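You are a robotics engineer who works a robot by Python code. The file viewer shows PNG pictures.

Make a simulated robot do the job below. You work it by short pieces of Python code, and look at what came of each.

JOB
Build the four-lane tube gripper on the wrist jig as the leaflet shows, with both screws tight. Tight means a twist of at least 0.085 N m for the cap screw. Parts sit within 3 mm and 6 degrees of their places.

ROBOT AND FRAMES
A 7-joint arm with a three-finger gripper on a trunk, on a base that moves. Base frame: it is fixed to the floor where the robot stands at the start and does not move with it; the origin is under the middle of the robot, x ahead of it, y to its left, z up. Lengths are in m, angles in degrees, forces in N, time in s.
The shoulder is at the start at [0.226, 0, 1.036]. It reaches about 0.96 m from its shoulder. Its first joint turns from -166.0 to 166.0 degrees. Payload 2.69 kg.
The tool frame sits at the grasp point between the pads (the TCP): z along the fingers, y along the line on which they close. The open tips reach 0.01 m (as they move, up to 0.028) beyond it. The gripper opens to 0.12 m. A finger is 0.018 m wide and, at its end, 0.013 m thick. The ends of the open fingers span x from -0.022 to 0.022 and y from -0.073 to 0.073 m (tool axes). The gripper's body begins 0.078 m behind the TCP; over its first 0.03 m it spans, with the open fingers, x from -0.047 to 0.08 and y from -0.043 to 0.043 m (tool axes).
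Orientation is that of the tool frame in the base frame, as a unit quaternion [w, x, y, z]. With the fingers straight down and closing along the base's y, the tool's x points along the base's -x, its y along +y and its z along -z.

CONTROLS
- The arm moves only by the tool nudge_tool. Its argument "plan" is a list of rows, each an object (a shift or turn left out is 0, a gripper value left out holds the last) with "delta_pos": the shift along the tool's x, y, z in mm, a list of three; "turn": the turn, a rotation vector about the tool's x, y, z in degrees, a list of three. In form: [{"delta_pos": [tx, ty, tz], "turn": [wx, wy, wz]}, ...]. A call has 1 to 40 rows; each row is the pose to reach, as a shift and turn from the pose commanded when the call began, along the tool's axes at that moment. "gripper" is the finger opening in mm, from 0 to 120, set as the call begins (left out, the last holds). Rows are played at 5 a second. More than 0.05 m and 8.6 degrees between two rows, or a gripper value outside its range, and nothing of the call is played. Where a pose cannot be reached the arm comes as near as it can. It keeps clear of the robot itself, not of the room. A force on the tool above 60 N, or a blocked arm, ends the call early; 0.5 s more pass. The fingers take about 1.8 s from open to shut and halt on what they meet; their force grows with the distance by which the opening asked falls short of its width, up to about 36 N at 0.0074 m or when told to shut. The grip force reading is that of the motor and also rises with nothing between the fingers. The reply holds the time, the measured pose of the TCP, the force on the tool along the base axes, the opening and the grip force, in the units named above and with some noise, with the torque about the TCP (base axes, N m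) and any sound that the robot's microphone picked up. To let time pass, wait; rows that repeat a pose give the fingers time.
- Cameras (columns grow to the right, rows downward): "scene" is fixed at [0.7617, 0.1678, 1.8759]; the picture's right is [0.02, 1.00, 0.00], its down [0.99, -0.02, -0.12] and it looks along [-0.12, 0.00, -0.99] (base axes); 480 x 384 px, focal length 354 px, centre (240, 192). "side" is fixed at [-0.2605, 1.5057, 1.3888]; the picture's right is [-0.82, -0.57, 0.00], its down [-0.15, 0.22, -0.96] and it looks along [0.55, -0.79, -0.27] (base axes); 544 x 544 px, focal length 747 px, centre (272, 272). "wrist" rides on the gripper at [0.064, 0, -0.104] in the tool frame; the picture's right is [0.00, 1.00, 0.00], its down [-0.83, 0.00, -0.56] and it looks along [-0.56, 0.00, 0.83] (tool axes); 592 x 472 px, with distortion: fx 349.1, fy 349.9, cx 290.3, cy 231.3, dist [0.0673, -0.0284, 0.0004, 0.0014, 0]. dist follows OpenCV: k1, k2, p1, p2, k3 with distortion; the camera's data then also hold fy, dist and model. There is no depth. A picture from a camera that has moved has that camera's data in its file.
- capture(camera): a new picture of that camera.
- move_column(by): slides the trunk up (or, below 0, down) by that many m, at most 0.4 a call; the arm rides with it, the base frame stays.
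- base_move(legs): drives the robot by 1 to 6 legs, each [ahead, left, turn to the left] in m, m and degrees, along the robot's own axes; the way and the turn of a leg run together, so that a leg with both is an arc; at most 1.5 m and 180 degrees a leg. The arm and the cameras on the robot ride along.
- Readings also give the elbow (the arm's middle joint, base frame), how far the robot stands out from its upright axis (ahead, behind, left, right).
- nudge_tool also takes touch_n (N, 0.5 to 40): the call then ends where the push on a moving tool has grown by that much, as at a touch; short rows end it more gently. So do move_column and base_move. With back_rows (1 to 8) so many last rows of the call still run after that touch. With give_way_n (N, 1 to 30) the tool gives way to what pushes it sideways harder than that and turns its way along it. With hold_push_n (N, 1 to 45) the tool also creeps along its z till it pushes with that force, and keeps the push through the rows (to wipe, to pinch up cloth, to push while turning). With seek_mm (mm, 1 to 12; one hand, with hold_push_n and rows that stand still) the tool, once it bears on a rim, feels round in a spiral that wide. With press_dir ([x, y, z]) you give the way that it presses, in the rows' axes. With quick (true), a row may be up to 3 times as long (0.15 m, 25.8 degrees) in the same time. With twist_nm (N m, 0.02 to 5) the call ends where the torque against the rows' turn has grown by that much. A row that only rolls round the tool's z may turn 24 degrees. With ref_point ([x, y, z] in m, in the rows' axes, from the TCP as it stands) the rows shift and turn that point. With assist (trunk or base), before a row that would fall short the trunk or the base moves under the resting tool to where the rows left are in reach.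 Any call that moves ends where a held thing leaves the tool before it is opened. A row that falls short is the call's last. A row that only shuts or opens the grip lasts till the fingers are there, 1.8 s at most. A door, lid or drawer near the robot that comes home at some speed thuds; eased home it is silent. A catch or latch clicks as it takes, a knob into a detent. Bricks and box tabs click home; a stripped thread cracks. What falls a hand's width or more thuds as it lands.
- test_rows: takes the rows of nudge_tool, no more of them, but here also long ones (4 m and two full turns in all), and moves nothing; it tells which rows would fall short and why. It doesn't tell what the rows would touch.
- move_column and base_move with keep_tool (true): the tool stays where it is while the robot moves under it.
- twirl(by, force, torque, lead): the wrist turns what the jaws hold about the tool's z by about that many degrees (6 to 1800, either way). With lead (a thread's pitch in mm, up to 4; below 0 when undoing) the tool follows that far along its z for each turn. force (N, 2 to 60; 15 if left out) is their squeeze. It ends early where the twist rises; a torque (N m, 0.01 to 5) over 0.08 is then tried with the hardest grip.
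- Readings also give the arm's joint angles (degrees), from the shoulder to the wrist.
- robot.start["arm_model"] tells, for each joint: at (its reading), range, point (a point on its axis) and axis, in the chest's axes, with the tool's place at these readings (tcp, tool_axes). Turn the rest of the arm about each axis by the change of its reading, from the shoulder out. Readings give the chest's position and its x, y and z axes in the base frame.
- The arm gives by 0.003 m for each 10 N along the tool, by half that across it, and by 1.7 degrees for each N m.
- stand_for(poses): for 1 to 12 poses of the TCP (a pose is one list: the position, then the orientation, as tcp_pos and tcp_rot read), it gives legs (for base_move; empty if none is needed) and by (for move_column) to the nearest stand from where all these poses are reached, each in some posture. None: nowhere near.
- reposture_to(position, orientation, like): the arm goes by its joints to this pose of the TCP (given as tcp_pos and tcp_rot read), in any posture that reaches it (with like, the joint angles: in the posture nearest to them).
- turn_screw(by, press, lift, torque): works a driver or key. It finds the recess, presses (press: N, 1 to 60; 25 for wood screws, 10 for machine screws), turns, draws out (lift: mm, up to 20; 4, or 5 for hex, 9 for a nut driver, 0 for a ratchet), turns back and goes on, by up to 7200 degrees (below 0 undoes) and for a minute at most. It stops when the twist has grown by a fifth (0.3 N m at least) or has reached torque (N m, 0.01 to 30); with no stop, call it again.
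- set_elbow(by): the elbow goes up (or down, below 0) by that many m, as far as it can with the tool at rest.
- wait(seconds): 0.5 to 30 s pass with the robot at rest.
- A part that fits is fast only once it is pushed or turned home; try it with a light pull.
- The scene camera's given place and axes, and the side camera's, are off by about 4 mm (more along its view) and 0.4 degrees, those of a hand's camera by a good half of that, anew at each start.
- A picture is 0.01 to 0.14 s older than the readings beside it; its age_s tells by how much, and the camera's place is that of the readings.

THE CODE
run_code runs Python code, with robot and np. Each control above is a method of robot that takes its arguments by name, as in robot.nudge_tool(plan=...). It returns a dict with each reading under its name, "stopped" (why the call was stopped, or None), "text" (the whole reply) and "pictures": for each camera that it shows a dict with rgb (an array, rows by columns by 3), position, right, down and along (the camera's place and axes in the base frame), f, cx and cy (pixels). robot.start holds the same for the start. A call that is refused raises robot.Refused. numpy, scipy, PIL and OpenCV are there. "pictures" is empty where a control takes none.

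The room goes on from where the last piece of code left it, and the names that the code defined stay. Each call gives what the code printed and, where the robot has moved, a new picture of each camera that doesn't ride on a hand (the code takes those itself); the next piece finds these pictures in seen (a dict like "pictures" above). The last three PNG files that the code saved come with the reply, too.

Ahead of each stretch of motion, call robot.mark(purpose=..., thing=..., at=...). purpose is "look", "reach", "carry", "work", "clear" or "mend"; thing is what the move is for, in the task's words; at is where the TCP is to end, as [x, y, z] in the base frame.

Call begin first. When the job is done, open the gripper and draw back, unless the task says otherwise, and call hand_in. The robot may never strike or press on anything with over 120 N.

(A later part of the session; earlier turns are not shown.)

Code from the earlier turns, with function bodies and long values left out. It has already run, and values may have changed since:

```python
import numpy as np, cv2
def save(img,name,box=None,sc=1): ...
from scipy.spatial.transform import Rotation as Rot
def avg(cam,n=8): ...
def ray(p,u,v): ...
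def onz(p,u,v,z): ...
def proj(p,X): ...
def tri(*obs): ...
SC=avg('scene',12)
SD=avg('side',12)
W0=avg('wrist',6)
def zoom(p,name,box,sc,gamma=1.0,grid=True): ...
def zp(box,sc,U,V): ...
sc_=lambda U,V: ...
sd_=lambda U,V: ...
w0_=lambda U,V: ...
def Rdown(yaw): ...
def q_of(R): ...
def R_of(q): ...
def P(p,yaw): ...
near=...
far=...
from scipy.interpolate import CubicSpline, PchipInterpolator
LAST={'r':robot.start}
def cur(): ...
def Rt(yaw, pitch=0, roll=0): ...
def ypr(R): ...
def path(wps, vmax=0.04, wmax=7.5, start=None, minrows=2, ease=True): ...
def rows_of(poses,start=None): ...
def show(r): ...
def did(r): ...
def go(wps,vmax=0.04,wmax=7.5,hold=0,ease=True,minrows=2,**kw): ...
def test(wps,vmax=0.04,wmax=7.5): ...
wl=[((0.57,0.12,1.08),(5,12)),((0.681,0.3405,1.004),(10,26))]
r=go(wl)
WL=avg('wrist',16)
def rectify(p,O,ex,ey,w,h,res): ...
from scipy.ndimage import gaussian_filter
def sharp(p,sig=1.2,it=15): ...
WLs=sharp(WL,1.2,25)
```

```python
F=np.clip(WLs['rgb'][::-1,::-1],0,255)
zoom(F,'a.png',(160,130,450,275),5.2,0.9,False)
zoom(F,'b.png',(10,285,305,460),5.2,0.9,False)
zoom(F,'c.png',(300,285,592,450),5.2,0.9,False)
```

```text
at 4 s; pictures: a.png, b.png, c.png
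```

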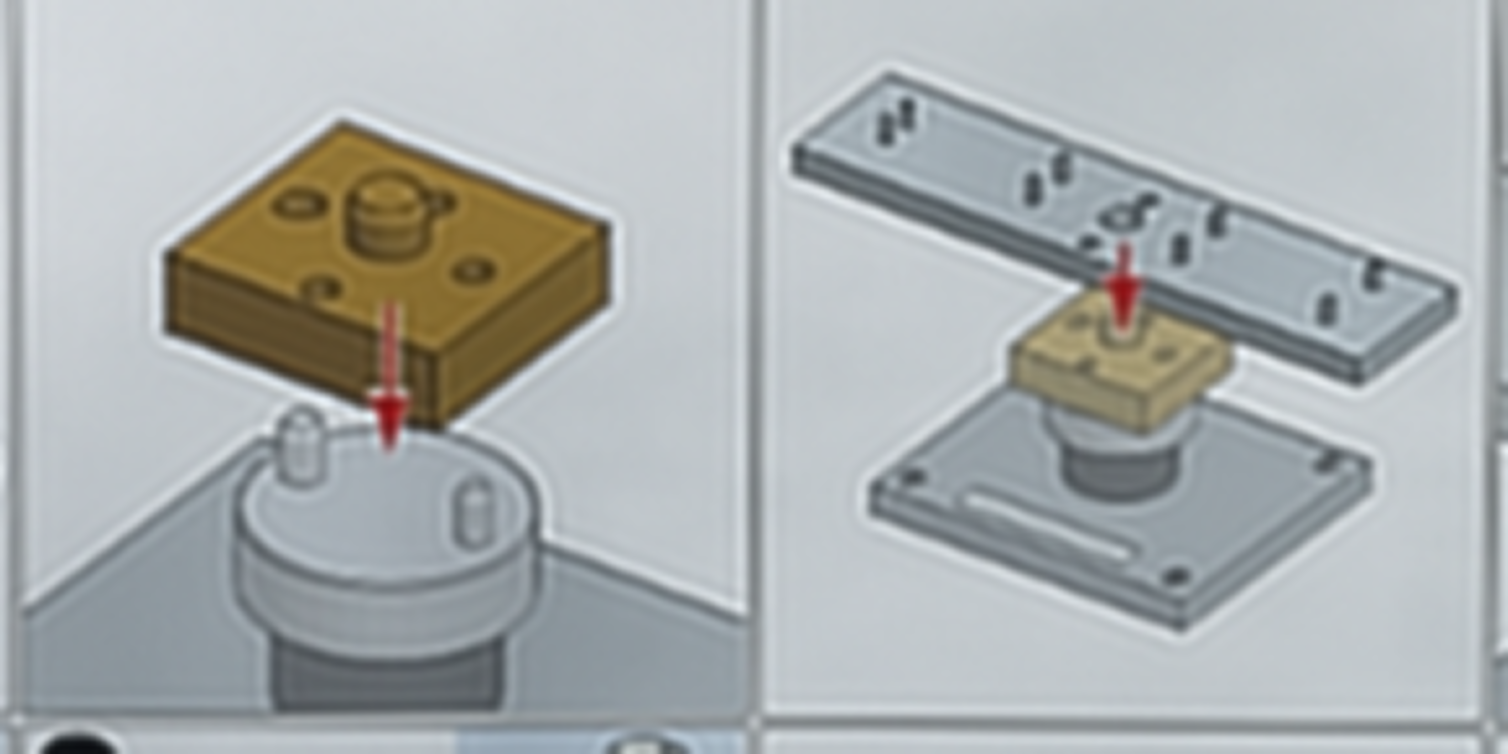

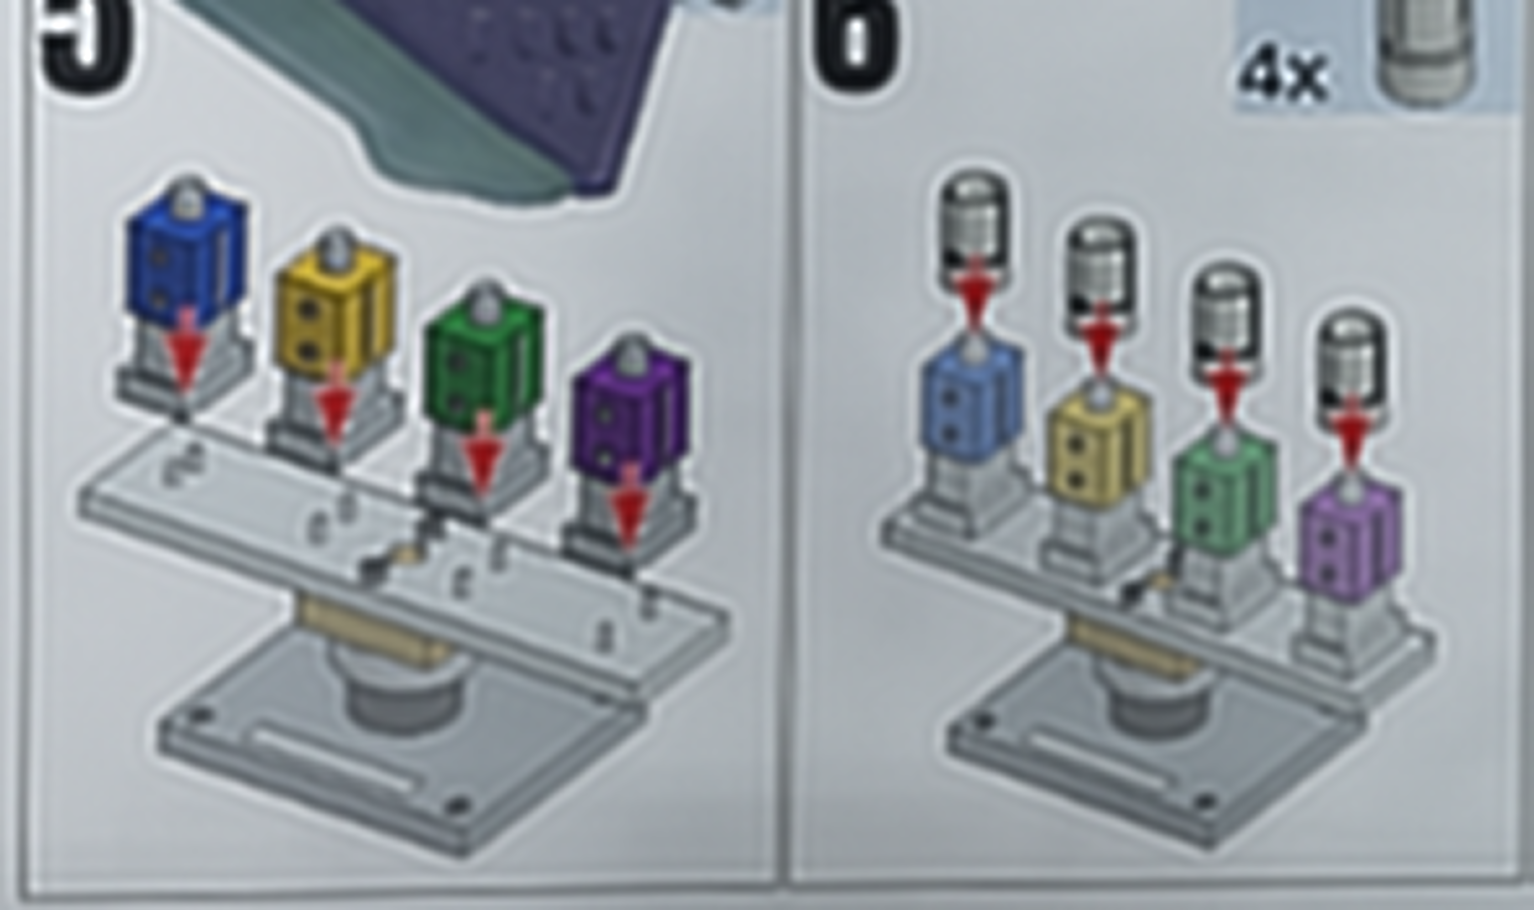

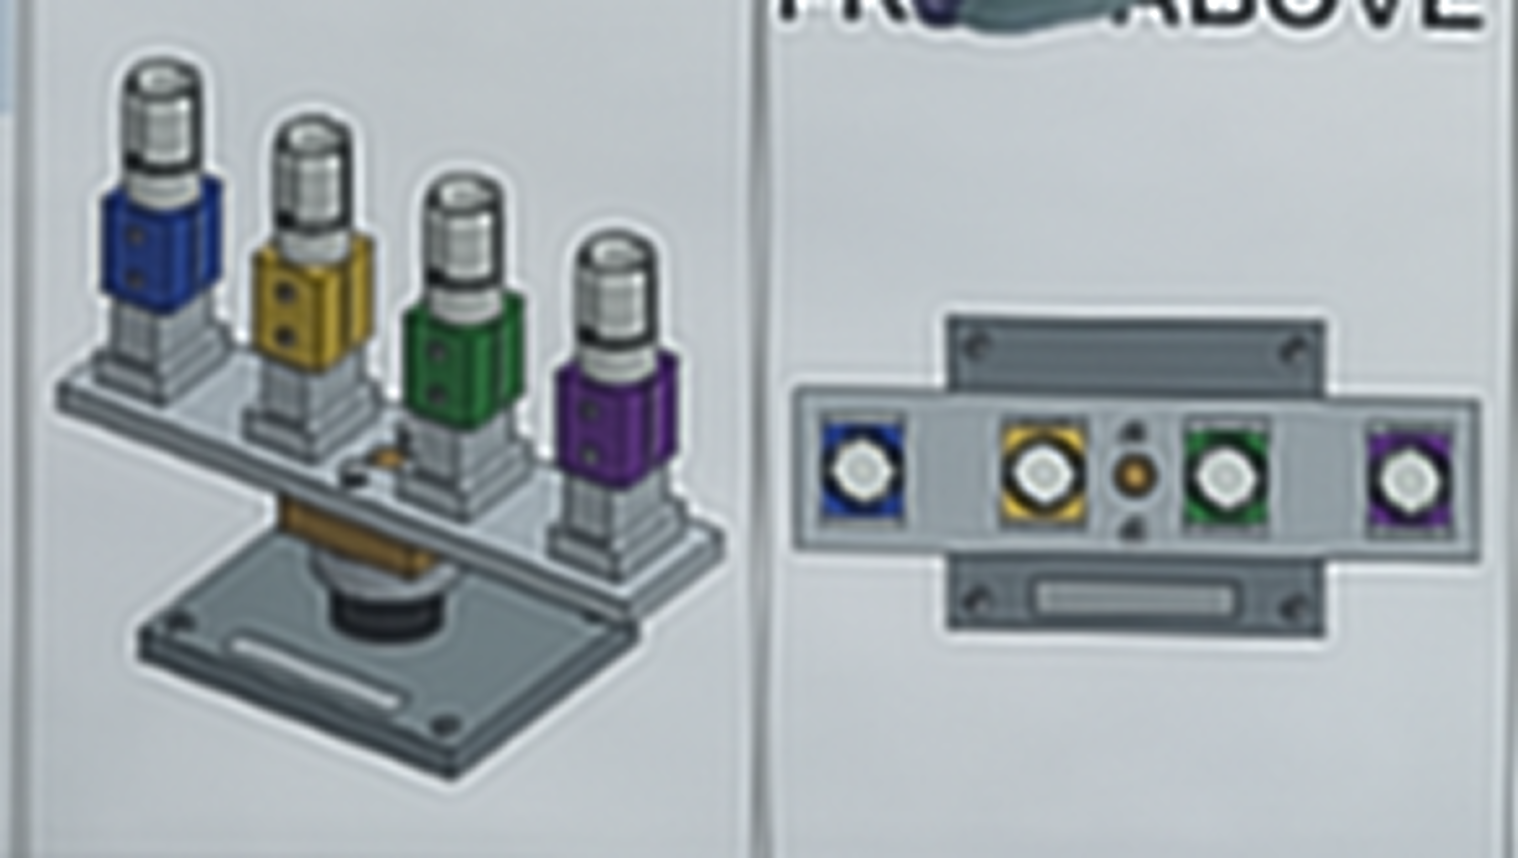

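```python
def toolcam(p,r):
    # camera in tool frame from reading r
    t=np.array(r['tcp_pos']);R=R_of(r['tcp_rot']);q=dict(p)
    q['position']=R.T@(np.array(p['position'])-t)
    for k in('right','down','along'): q[k]=R.T@np.array(p[k])
    return q
TC=toolcam(W0,robot.start); print({k:TC[k] for k in('position','right','down','along')})
print({k:v for k,v in toolcam(WL,r).items() if k in('position','right','down','along')})
def ony(p,u,v,y):
    o,d=ray(p,u,v); return o+d*(y-o[1])/d[1]
for U,V in [(232,366),(255,445),(40,535),(100,630)]: print(ony(TC,U/2-.5,V/2-.5,-0.06))
for U,V in [(930,302),(902,392),(890,435),(867,507)]: print(ony(TC,U/2-.5,V/2-.5,0.06))
w=[((0.60,0.22,0.97),(4,10)),((0.537,0.147,0.89),(-1,0))]
test(w)
robot.mark(purpose='reach',thing='gold adapter plate',at=[0.537,0.147,0.83])
r=go(w,gripper=76)
def shot(n=8):
    acc=None;ps=[];pos=[]
    for i in range(n):
        rr=robot.capture(camera='wrist');p=rr['pictures']['wrist']
        acc=p['rgb'].astype(float) if acc is None else acc+p['rgb'];ps.append(p)
    q=dict(p);q['rgb']=acc/n
    for k in('position','right','down','along'): q[k]=np.mean([x[k] for x in ps],0)
    q['tcp'],q['R']=cur(); q['open']=LAST['r']['opening']
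    return sharp(q,1.2,15)
A1=shot()
zoom(A1,'a.png',(0,0,592,472),2.5)
print(robot.capture(camera='wrist').keys())
```

```text
{'position': array([ 0.0644,  0.0008, -0.1039]), 'right': array([ 0.0044,  1.    , -0.0007]), 'down': array([-0.8306,  0.0032, -0.557 ]), 'along': array([-0.557 ,  0.0031,  0.8306])}
{'position': array([ 0.0645, -0.0002, -0.1036]), 'right': array([ 0.0029,  1.    , -0.0001]), 'down': array([-0.831 ,  0.0024, -0.5564]), 'along': array([-0.5564,  0.0016,  0.8309])}
[ 0.0094 -0.06    0.0084]
[-0.0067 -0.06    0.008 ]
[ 0.0125 -0.06   -0.0412]
[-0.0039 -0.06   -0.0402]
[0.0203 0.06   0.0112]
[0.0031 0.06   0.0115]
[-0.006   0.06    0.0112]
[-0.0237  0.06    0.0119]
9 rows: every row is in reach
t 5.8 p [0.536  0.1482 0.889 ] ypr [-0.8   0.34  0.35] F [0.6, 0.1, 0.1] T [-0.03, 0.02, 0.01] open 0.0761 gf 0.0 
   J [41.5, 95.5, -77.2, 132.8, -77.6, 95.3, -86.6] elb [0.5182, -0.2105, 1.0799] chest [0.1253, -0.0004, 1.038] stopped: None
    ["joints allow a turn about the tool's z of: [260.0, -80.0]"]
dict_keys(['stopped', 'text', 'taken', 'pictures'])
at 6 s; pictures: scene, side, a.png
```

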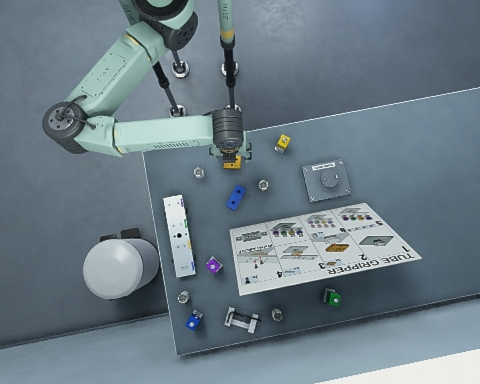

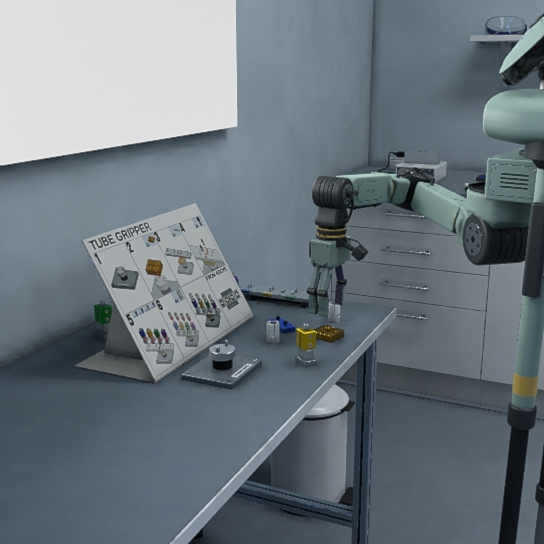

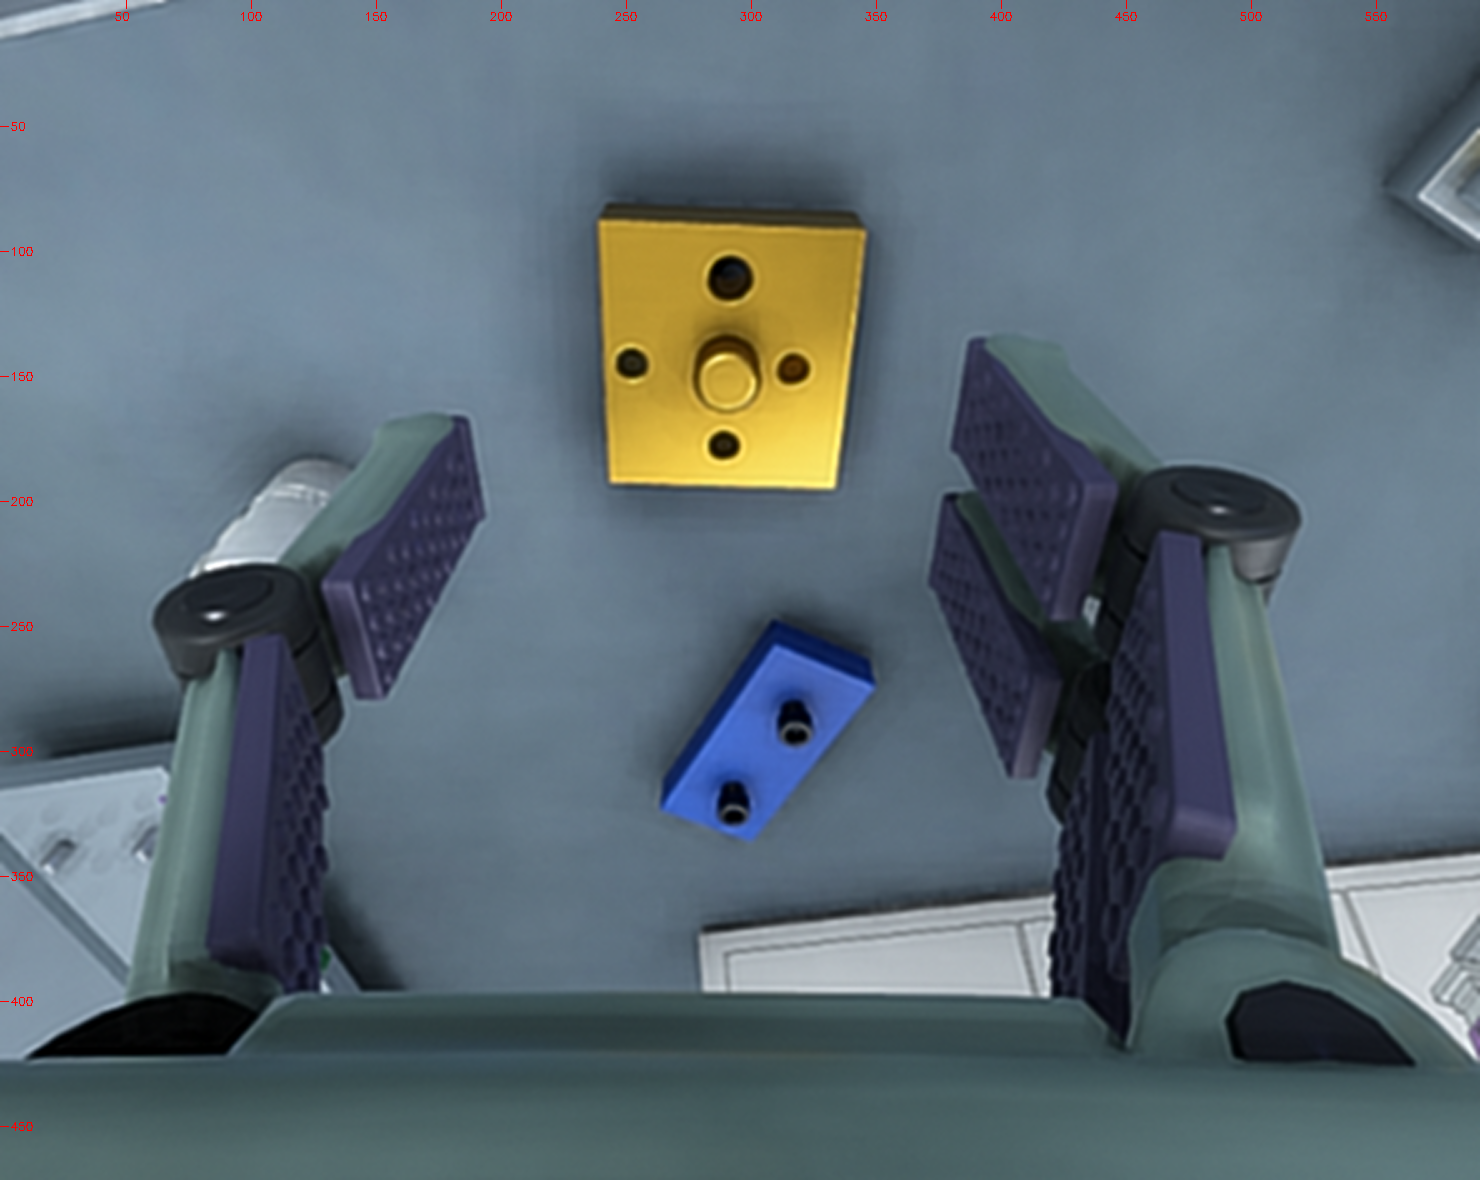

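```python
ps=[robot.capture(camera='wrist')['pictures']['wrist'] for i in range(10)]
print(np.std([p['position'] for p in ps],0)*1000,np.std([p['along'] for p in ps],0)*1000,np.mean([p['position'] for p in ps],0),A1['position'])
print({k:v for k,v in toolcam(A1,r).items() if k in('position','right','down','along')})
W0s=sharp(W0,1.2,15)
zoom(A1,'a.png',(225,70,365,210),8);zoom(A1,'b.png',(120,120,460,345),4.4,0.7);zoom(W0s,'c.png',(420,40,592,270),6,0.7)
```

```text
[0. 0. 0.] [0. 0. 0.] [0.4698 0.1476 0.9918] [0.4698 0.1476 0.9918]
{'position': array([ 0.0656, -0.0009, -0.1032]), 'right': array([0.0029, 1.    , 0.002 ]), 'down': array([-0.8311,  0.0036, -0.556 ]), 'along': array([-0.556 , -0.0001,  0.8311])}
at 6 s; pictures: a.png, b.png, c.png
```

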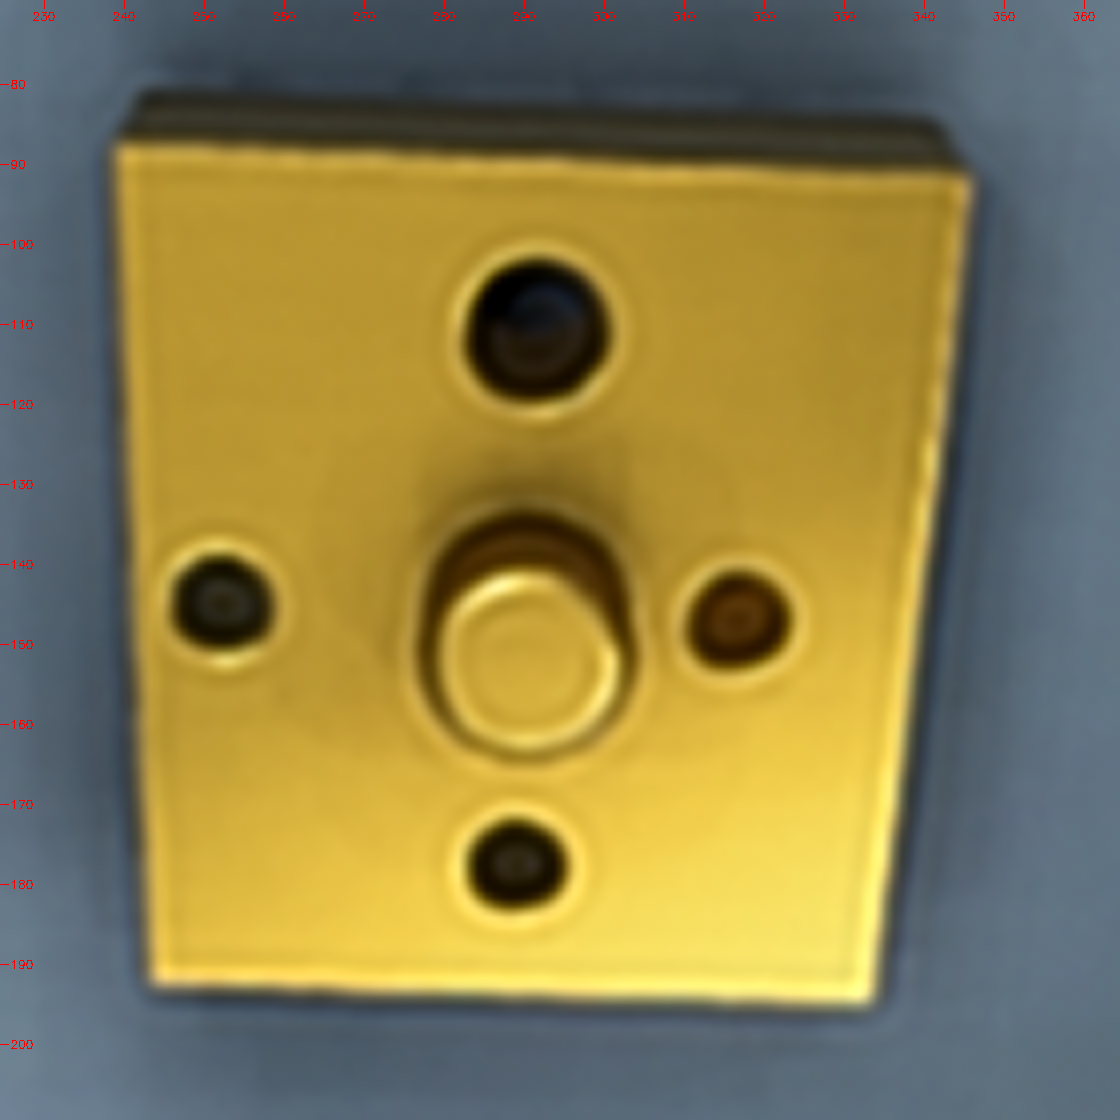

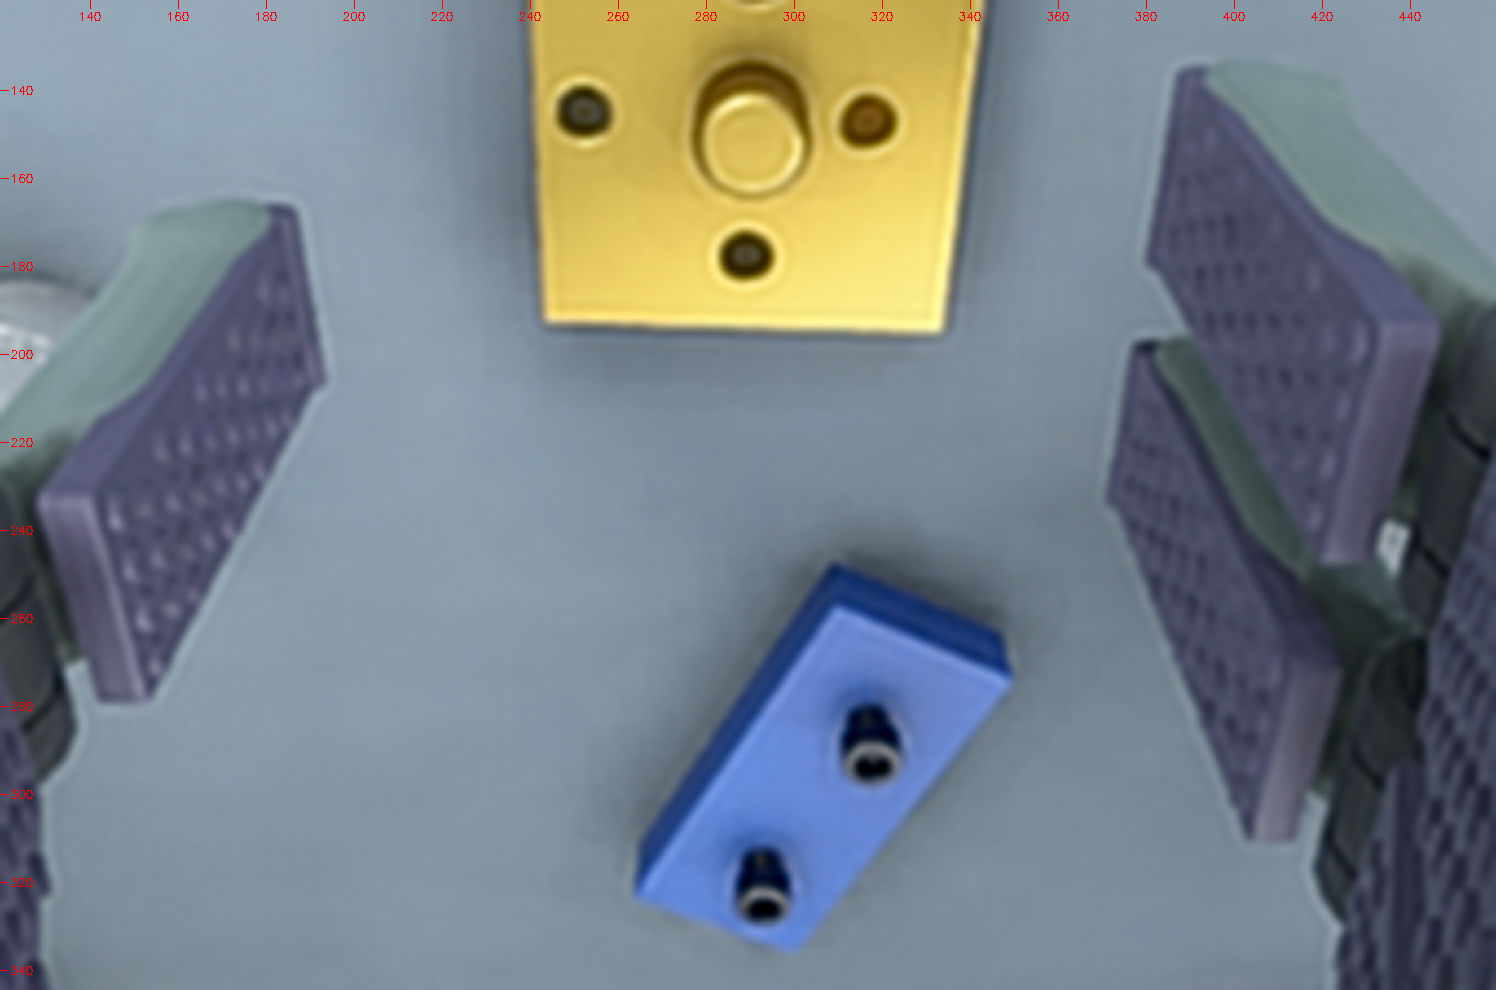

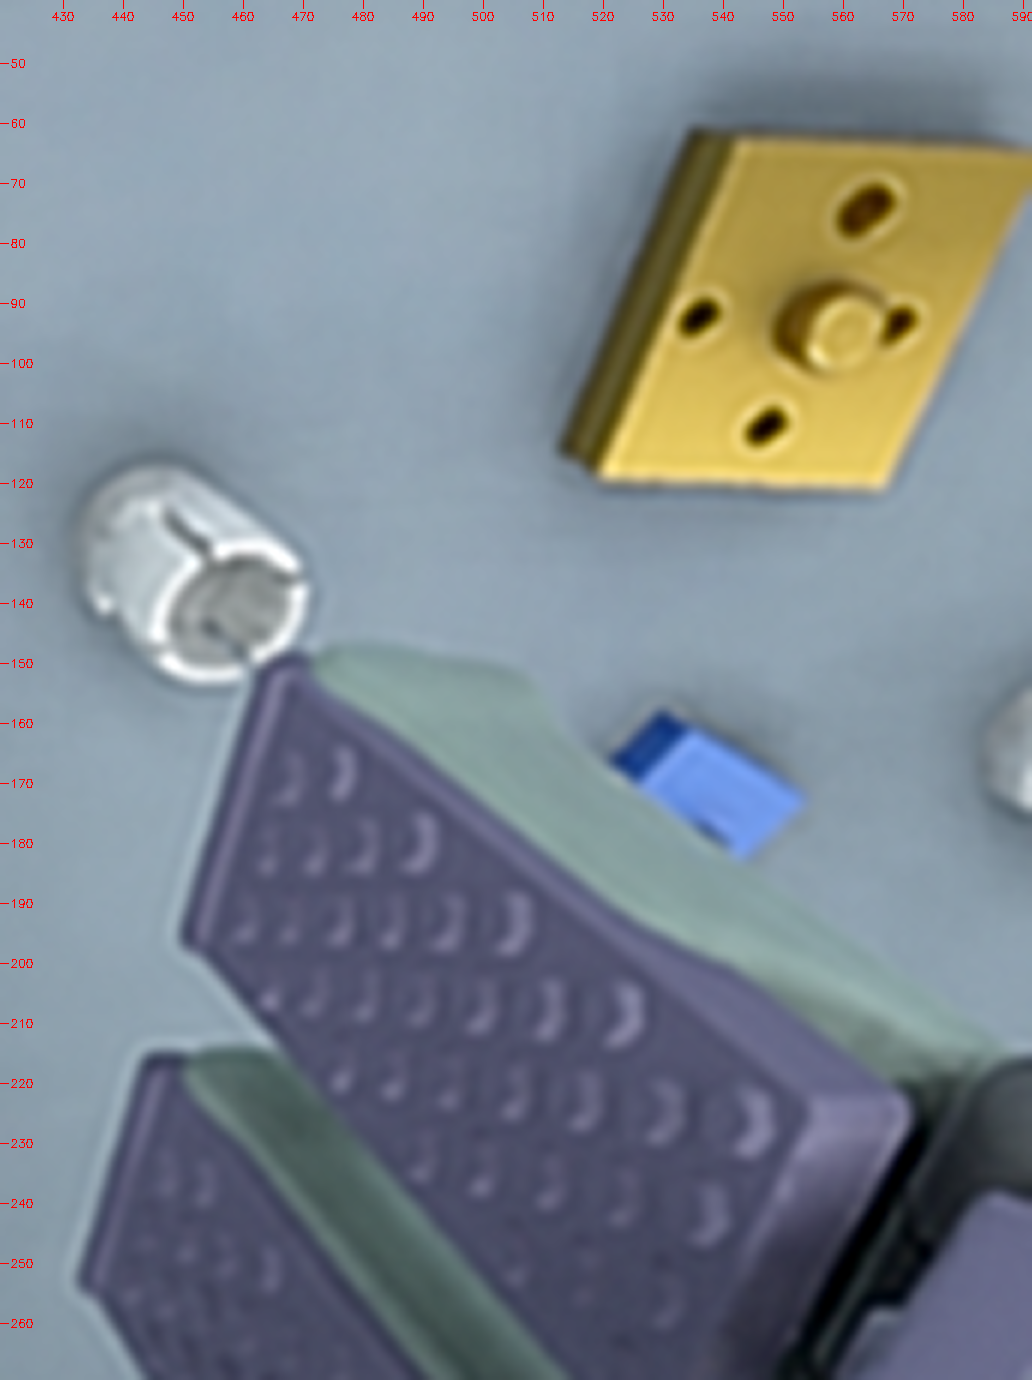

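```python
from scipy.optimize import least_squares
a_=np.arcsin(0.5565)
M0R=np.array([[0,1,0],[-np.cos(a_),0,-np.sin(a_)],[-np.sin(a_),0,np.cos(a_)]]).T   # columns right,down,along in tool
M0R=Rot.from_rotvec([0,0,-0.002]).as_matrix()@M0R
M0p=np.array([0.0647,0,-0.1037])
def camR(p):
    M=np.stack([p['right'],p['down'],p['along']],1); U,_,V=np.linalg.svd(M); return U@V
def tcp_from(p):
    R=camR(p)@M0R.T; return np.array(p['position'])-R@M0p,R
DL=np.zeros(6)
def cal(p,d=None,tool=False):
    d=DL if d is None else d
    t,R=(np.zeros(3),np.eye(3)) if tool else tcp_from(p)
    C=R@Rot.from_rotvec(d[3:]).as_matrix()@M0R
    q=dict(p);q['position']=t+R@(M0p+d[:3]);q['right'],q['down'],q['along']=C.T;return q
Z=lambda o,s:(lambda U,V:np.array([o[0]+U/s-.5,o[1]+V/s-.5]))
zb=Z((120,120),4.4);za=Z((225,70),8);zc=Z((420,40),6);z2=Z((0,0),2)
# pad obs: (opening, side, xcentre sign, xedge sign, key for z, uv)
PAD=[(.076,-1,0,1,'t76',zb(293,208)),(.076,-1,0,-1,'t76',zb(326,383)),(.076,-1,0,1,'b76',zb(92,495)),(.076,-1,0,-1,'b76',zb(150,700)),
(.076,1,1,1,'t76',zb(1178,68)),(.076,1,1,-1,'t76',zb(1147,264)),(.076,1,1,1,'b76',zb(1380,322)),(.076,1,1,-1,'b76',zb(1325,562)),(.076,1,-1,1,'t76',zb(1135,343)),(.076,1,-1,-1,'t76',zb(1107,498)),(.076,1,-1,-1,'b76',zb(1250,838)),
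(.12,1,1,1,'t120',zc(268,657)),(.12,1,1,-1,'t120',zc(182,940)),(.12,1,-1,1,'t120',zc(145,1056)),(.12,1,-1,-1,'t120',zc(78,1280)),(.12,-1,0,1,'t120',z2(232,366)),(.12,-1,0,-1,'t120',z2(256,447))]
OBS={'adBig':[(A1,za(537,330)),(W0,zc(866,209))],'adSmall':[(A1,za(518,866)),(W0,zc(767,426))],'adFar':[(A1,za(223,603)),(W0,zc(699,317))],
'adC1':[(A1,za(115,143)),(W0,zc(737,139))],'adC2':[(A1,za(151,989)),(W0,zc(597,480))],'adC3':[(A1,za(878,1004)),(W0,zc(887,490))],'adBoss':[(A1,za(528,662)),(W0,zc(843,331))],
'hold1':[(A1,zb(836,604)),(W0,zc(693,728))],'hold2':[(A1,zb(1014,680)),(W0,zc(806,801))]}
def bundle(verbose=True):
    global DL,PT,PZ
    zk=sorted({o[4] for o in PAD});names=list(OBS)
    X0=[tri(*[(cal(p),*uv) for p,uv in OBS[n]])[0] for n in names]
    x0=np.r_[DL,0.0085,0.013,[0.02 if k[0]=='t' else -0.02 for k in zk],np.ravel(X0)]
    def res(x):
        d=x[:6];out=[d[:3]/0.002,d[3:]/0.004];tc=cal(W0,d,True)
        for op,sd,c,e,k,uv in PAD:
            out.append((proj(tc,[c*x[7]+e*x[6],sd*op/2,x[8+zk.index(k)]])[0]-uv)/1.0)
        X=x[8+len(zk):].reshape(-1,3);cache={}
        for n,Xi in zip(names,X):
            for p,uv in OBS[n]:
                if id(p) not in cache: cache[id(p)]=cal(p,d)
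                out.append((proj(cache[id(p)],Xi)[0]-uv)/0.6)
        return np.concatenate(out)
    s=least_squares(res,x0,x_scale=0.001,loss='soft_l1',f_scale=2);x=s.x;DL=x[:6].copy()
    sd=np.sqrt(np.diag(np.linalg.inv(s.jac.T@s.jac)))
    PT=dict(zip(names,x[8+len(zk):].reshape(-1,3)));PZ=dict(zip(zk,x[8:8+len(zk)]))
    print('DL mm',DL[:3]*1000,'deg',np.degrees(DL[3:]),'sd',sd[:3]*1000,np.degrees(sd[3:6]),'w,c',x[6:8],PZ,'rms',np.sqrt(np.mean(s.fun**2)))
    if verbose:
        for n in names: print(n,PT[n],tri(*[(cal(p),*uv) for p,uv in OBS[n]])[1])
    return s
s_=bundle()
print(s_.fun[6:6+2*len(PAD)].round(1))
print(tcp_from(A1)[0],ypr(tcp_from(A1)[1]))
```

```text
DL mm [-2.3683  2.3265  0.0021] deg [ 0.1717  0.7352 -0.2308] sd [0.354  0.4099 2.    ] [0.1317 0.1515 0.1255] w,c [0.0086 0.0127] {'b76': np.float64(-0.022452773250450527), 't120': np.float64(0.010380083543789147), 't76': np.float64(0.02405040312010085)} rms 1.2356210985665295
adBig [0.5179 0.1504 0.8151] [0.1, 0.1]
adSmall [0.5536 0.1489 0.8148] [0.0, 0.0]
adFar [0.5351 0.1298 0.8145] [0.0, 0.0]
adC1 [0.5073 0.1253 0.814 ] [0.2, 0.2]
adC2 [0.563  0.1228 0.8145] [0.0, 0.0]
adC3 [0.5645 0.1744 0.8149] [0.3, 0.3]
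adBoss [0.536  0.1497 0.8227] [0.2, 0.2]
hold1 [0.6123 0.1617 0.8099] [0.2, 0.2]
hold2 [0.6274 0.1895 0.8097] [0.4, 0.4]
[ 0.5  0.1 -0.4 -0.7  3.7  0.9  3.1  1.7  0.7  0.5  0.5 -0.8 -3.6  0.5 -4.8  0.5  0.1  0.1  0.8  0.  -3.4  2.1  0.3 -0.7  0.8 -1.4  1.2 -0.7  1.6
 -0.9 -1.8 -1.3 -1.4 -0.3]
[0.5351 0.1472 0.8885] [-0.7508  0.3113  0.2297]
at 6 s; pictures: none, as the robot has not moved
```

```python
def bundle(verbose=True,padsd=1.0):
    global DL,PT,PZ
    zk=sorted({o[4] for o in PAD});names=list(OBS)
    X0=[tri(*[(cal(p),*uv) for p,uv in OBS[n]])[0] for n in names]
    x0=np.r_[DL,0.0085,0.013,0,0,[0.02 if k[0]=='t' else -0.02 for k in zk],np.ravel(X0)]
    def res(x):
        d=x[:6];out=[d[:3]/0.002,d[3:]/0.004,x[8:10]/0.001,[(x[10+zk.index('t120')]-0.0095)/0.0007]];tc=cal(W0,d,True)
        for op,sd,c,e,k,uv in PAD:
            out.append((proj(tc,[c*x[7]+e*x[6],sd*(op/2+(x[8] if k[0]=='t' else x[9])),x[10+zk.index(k)]])[0]-uv)/padsd)
        X=x[10+len(zk):].reshape(-1,3);cache={}
        for n,Xi in zip(names,X):
            for p,uv in OBS[n]:
                if id(p) not in cache: cache[id(p)]=cal(p,d)
                out.append((proj(cache[id(p)],Xi)[0]-uv)/0.6)
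        return np.concatenate(out)
    s=least_squares(res,x0,x_scale=0.001,loss='soft_l1',f_scale=2);x=s.x;DL=x[:6].copy()
    sd=np.sqrt(np.diag(np.linalg.inv(s.jac.T@s.jac)))
    PT=dict(zip(names,x[10+len(zk):].reshape(-1,3)));PZ={k:round(float(v),4) for k,v in zip(zk,x[10:10+len(zk)])}
    print('DL mm',DL[:3]*1000,'deg',np.degrees(DL[3:]),'sd',sd[:3]*1000,np.degrees(sd[3:6]),'w,c,yo',x[6:10],PZ,'rms',np.sqrt(np.mean(s.fun**2)))
    if verbose:
        for n in names:
            if verbose is True or n.startswith(verbose): print(n,PT[n],tri(*[(cal(p),*uv) for p,uv in OBS[n]])[1])
    return s
s_=bundle()
print(s_.fun[9:9+2*len(PAD)].round(1))
c=cal(A1)
zt=0.8145
cs=[onz(c,*za(*uv),zt) for uv in [(115,143),(151,989),(878,1004),(974,176)]]
print(np.array(cs),np.mean(cs,0))
for uv in [(537,330),(518,866),(223,603),(738,620)]: print(onz(c,*za(*uv),zt))
print('table z via holder bottom / adapter bottom', tri((c,*za(140,90)),(cal(W0),*zc(693,128))), tri((c,*zb(833,565)),(cal(W0),*zc(662,710))))
```

```text
DL mm [-1.3377  2.4891 -1.1927] deg [ 0.2886  0.5496 -0.277 ] sd [0.6042 0.3465 1.103 ] [0.1203 0.1384 0.1135] w,c,yo [0.0087 0.0128 0.0001 0.0017] {'b76': -0.0222, 't120': 0.0096, 't76': 0.0237} rms 0.5569328265413237
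adBig [0.5178 0.1502 0.8151] [0.1, 0.1]
adSmall [0.5537 0.1488 0.8151] [0.0, 0.0]
adFar [0.5351 0.1296 0.8148] [0.1, 0.1]
adC1 [0.5072 0.125  0.8142] [0.0, 0.0]
adC2 [0.5631 0.1226 0.815 ] [0.1, 0.1]
adC3 [0.5647 0.1744 0.8151] [0.3, 0.3]
adBoss [0.536  0.1496 0.8229] [0.1, 0.1]
hold1 [0.6126 0.1617 0.8104] [0.1, 0.1]
hold2 [0.6279 0.1896 0.8101] [0.3, 0.3]
[ 1.3  0.1  0.4 -0.6  0.  -0.6 -0.3  0.1  0.2  1.   0.  -0.2  0.5  0.1 -1.2 -0.2 -0.3  0.3  0.3  0.4 -0.2  0.7 -0.5  0.3 -0.  -0.3  0.3  0.   0.7
 -0.  -0.6 -1.  -0.1  0.2]
[[0.5071 0.125  0.8145]
 [0.5634 0.1225 0.8145]
 [0.5649 0.1745 0.8145]
 [0.5093 0.1765 0.8145]] [0.5362 0.1496 0.8145]
[0.518  0.1502 0.8145]
[0.554  0.1488 0.8145]
[0.5352 0.1295 0.8145]
[0.5365 0.1634 0.8145]
table z via holder bottom / adapter bottom (array([0.5069, 0.125 , 0.8011]), [0.3, 0.3]) (array([0.6131, 0.1617, 0.8   ]), [0.1, 0.1])
at 6 s; pictures: none, as the robot has not moved
```

```python
PAIRS=[]
def tip(o): return 0.028-0.066*(1-np.sqrt(1-((o/2-0.0146)/0.066)**2))
def cur():
    return tcp_from(robot.capture(camera='wrist')['pictures']['wrist'])
def show(r):
    p,R=cur(); PAIRS.append((p,R,np.array(r['tcp_pos']),R_of(r['tcp_rot'])))
    print('t',r['t'],'p',p,'ypr',ypr(R).round(2),'F',r['wrist_force'],'T',r['torque'],'open',r['opening'],'gf',r['gripper_force'],'\n   J',r['joint angles'],'elb',r['elbow'],'stopped:',r['stopped'])
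    known=('t:','tcp_','wrist_force','torque:','opening','gripper_force','joint angles','elbow','trunk travel','robot x','stands out','chest')
    ex=[l for l in r['text'].split('\n') if not l.startswith(known)]
    if ex: print('   ',ex)
def go(wps,vmax=0.04,wmax=7.5,hold=0,ease=True,minrows=2,**kw):
    st=cur()
    poses,y=path(wps,vmax,wmax,start=st,ease=ease,minrows=minrows)
    poses+= [poses[-1]]*hold
    r=robot.nudge_tool(plan=rows_of(poses,st),**kw); LAST['yaw']=y
    return did(r)
def grip(mm):
    return did(robot.nudge_tool(plan=[{'delta_pos':[0,0,0]}],gripper=mm))
r=go([((0.5362,0.1494,0.8305),-2.3)],vmax=0.02,gripper=68)
A2=shot(4)
r=grip(42)
A3=shot()
zoom(A2,'a.png',(100,60,500,400),3);zoom(A3,'b.png',(170,80,410,320),5)
```

```text
t 7.0 p [0.5386 0.1492 0.8315] ypr [-2.34  0.01  0.07] F [0.2, 0.4, 0.2] T [0.04, 0.0, 0.03] open 0.0679 gf 0.0 
   J [41.3, 92.1, -85.9, 133.8, -85.7, 91.4, -84.8] elb [0.5199, -0.2121, 1.0548] stopped: None
    ["joints allow a turn about the tool's z of: [260.0, -80.0]"]
t 8.0 p [0.5386 0.1492 0.8317] ypr [-2.35  0.08  0.07] F [-0.8, 0.8, -0.6] T [0.0, 0.01, -0.03] open 0.0519 gf 34.4 
   J [41.3, 92.1, -85.9, 133.8, -85.8, 91.4, -84.8] elb [0.5199, -0.2121, 1.0548] stopped: None
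    ['mean force: [0.03, 0.16, 0.25]', "joints allow a turn about the tool's z of: [260.0, -80.0]"]
at 8 s; pictures: scene, side, a.png, b.png
```

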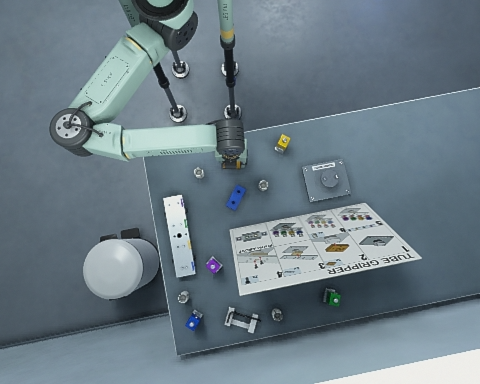

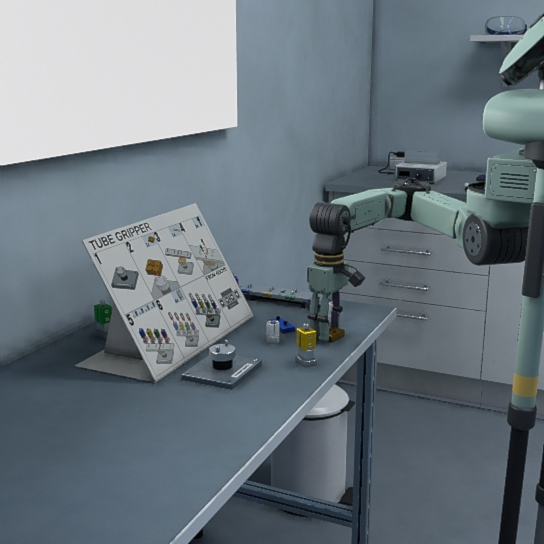

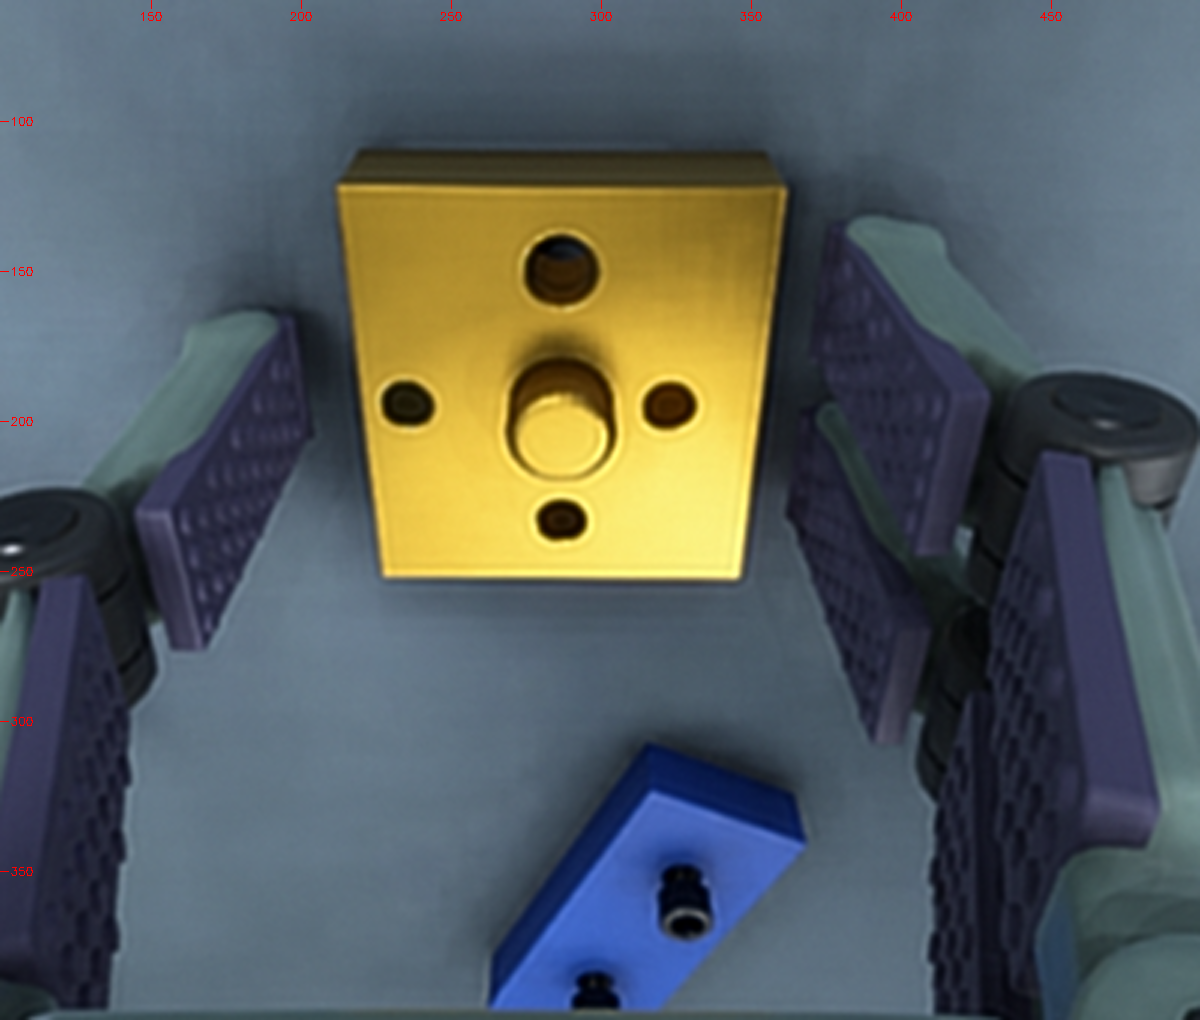

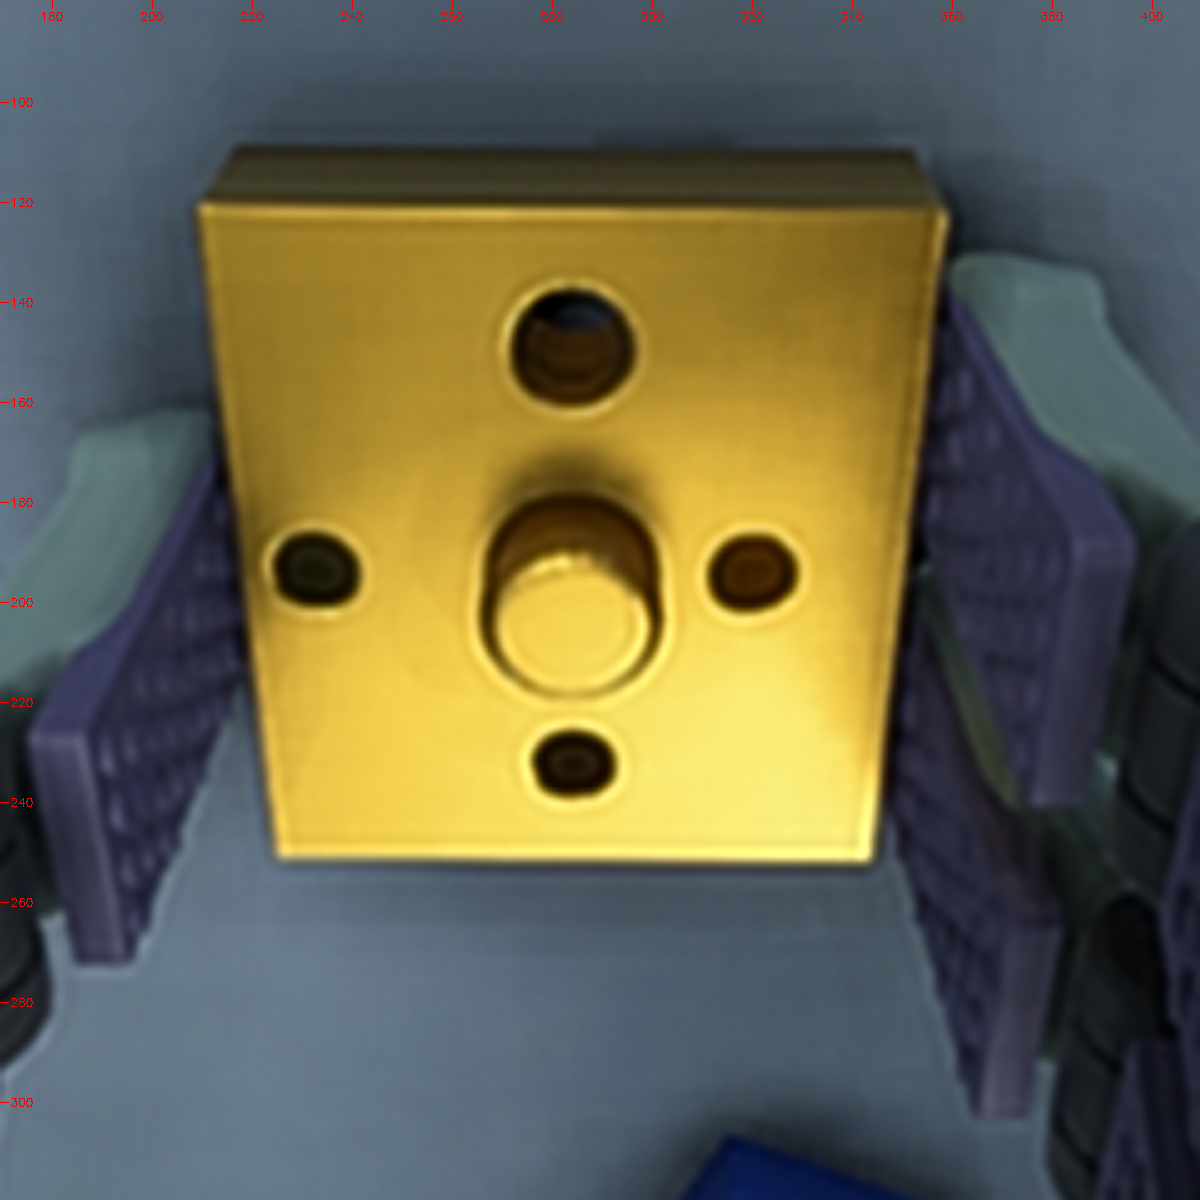

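```python
z3=Z((100,60),3)
new={'adBig':z3(561,270),'adSmall':z3(561,520),'adFar':z3(408,404),'adC1':z3(337,184),'adC2':z3(382,576),'adC3':z3(741,578),'hold1':z3(654,790),'hold2':z3(806,841)}
for n,uv in new.items():
    print(n,proj(cal(A2),PT[n])[0]-uv); OBS[n].append((A2,uv))
s_=bundle()
z5=Z((170,80),5)
c=cal(A3);t,R=tcp_from(A3)
H={n:R.T@(onz(c,*z5(*uv),0.8148)-t) for n,uv in dict(big=(573,347),small=(573,764),far=(316,569),near=(753,573)).items()}
print(H)
for p,R,p2,R2 in PAIRS: print(1000*R.T@(p2-p),Rot.from_matrix(R.T@R2).as_rotvec(degrees=True))
zoom(SC,'a.png',(295,150,360,210),16)
```

```text
adBig [-1.7674 -5.2608]
adSmall [-1.5464 -3.7768]
adFar [-2.3197 -4.7845]
adC1 [-2.2368 -6.0367]
adC2 [-1.9132 -2.4451]
adC3 [-0.6388 -3.1067]
hold1 [-2.482  -3.0367]
hold2 [-0.7917 -1.1716]
DL mm [-0.899   1.2644 -0.0784] deg [-0.0419  0.0902 -0.6951] sd [0.5924 0.2428 1.0693] [0.0818 0.1175 0.0987] w,c,yo [ 0.0087  0.0128 -0.0003  0.0015] {'b76': -0.0219, 't120': 0.0096, 't76': 0.0232} rms 1.0440924295713243
adBig [0.5184 0.1505 0.8185] [0.5, 0.1, 0.6]
adSmall [0.5536 0.1494 0.8181] [0.5, 0.4, 0.2]
adFar [0.5358 0.1306 0.8174] [0.7, 0.1, 0.6]
adC1 [0.5084 0.1258 0.8167] [0.5, 0.3, 0.8]
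adC2 [0.5633 0.1237 0.8169] [0.5, 0.5, 0.2]
adC3 [0.5638 0.1743 0.8186] [0.7, 1.0, 0.3]
adBoss [0.5358 0.1498 0.8256] [0.3, 0.3]
hold1 [0.6121 0.1629 0.8132] [1.0, 0.8, 0.3]
hold2 [0.6266 0.1902 0.8127] [0.8, 1.5, 0.7]
{'big': array([ 0.0186, -0.0002,  0.0169]), 'small': array([-0.0173, -0.0001,  0.0169]), 'far': array([ 0.0006, -0.02  ,  0.0169]), 'near': array([0.0007, 0.0138, 0.0169])}
[-0.4043  0.7414  0.8102] [0.0664 0.008  0.2925]
[-0.3643  0.8373  0.6952] [ 0.0703 -0.032   0.2901]
at 8 s; pictures: a.png
```

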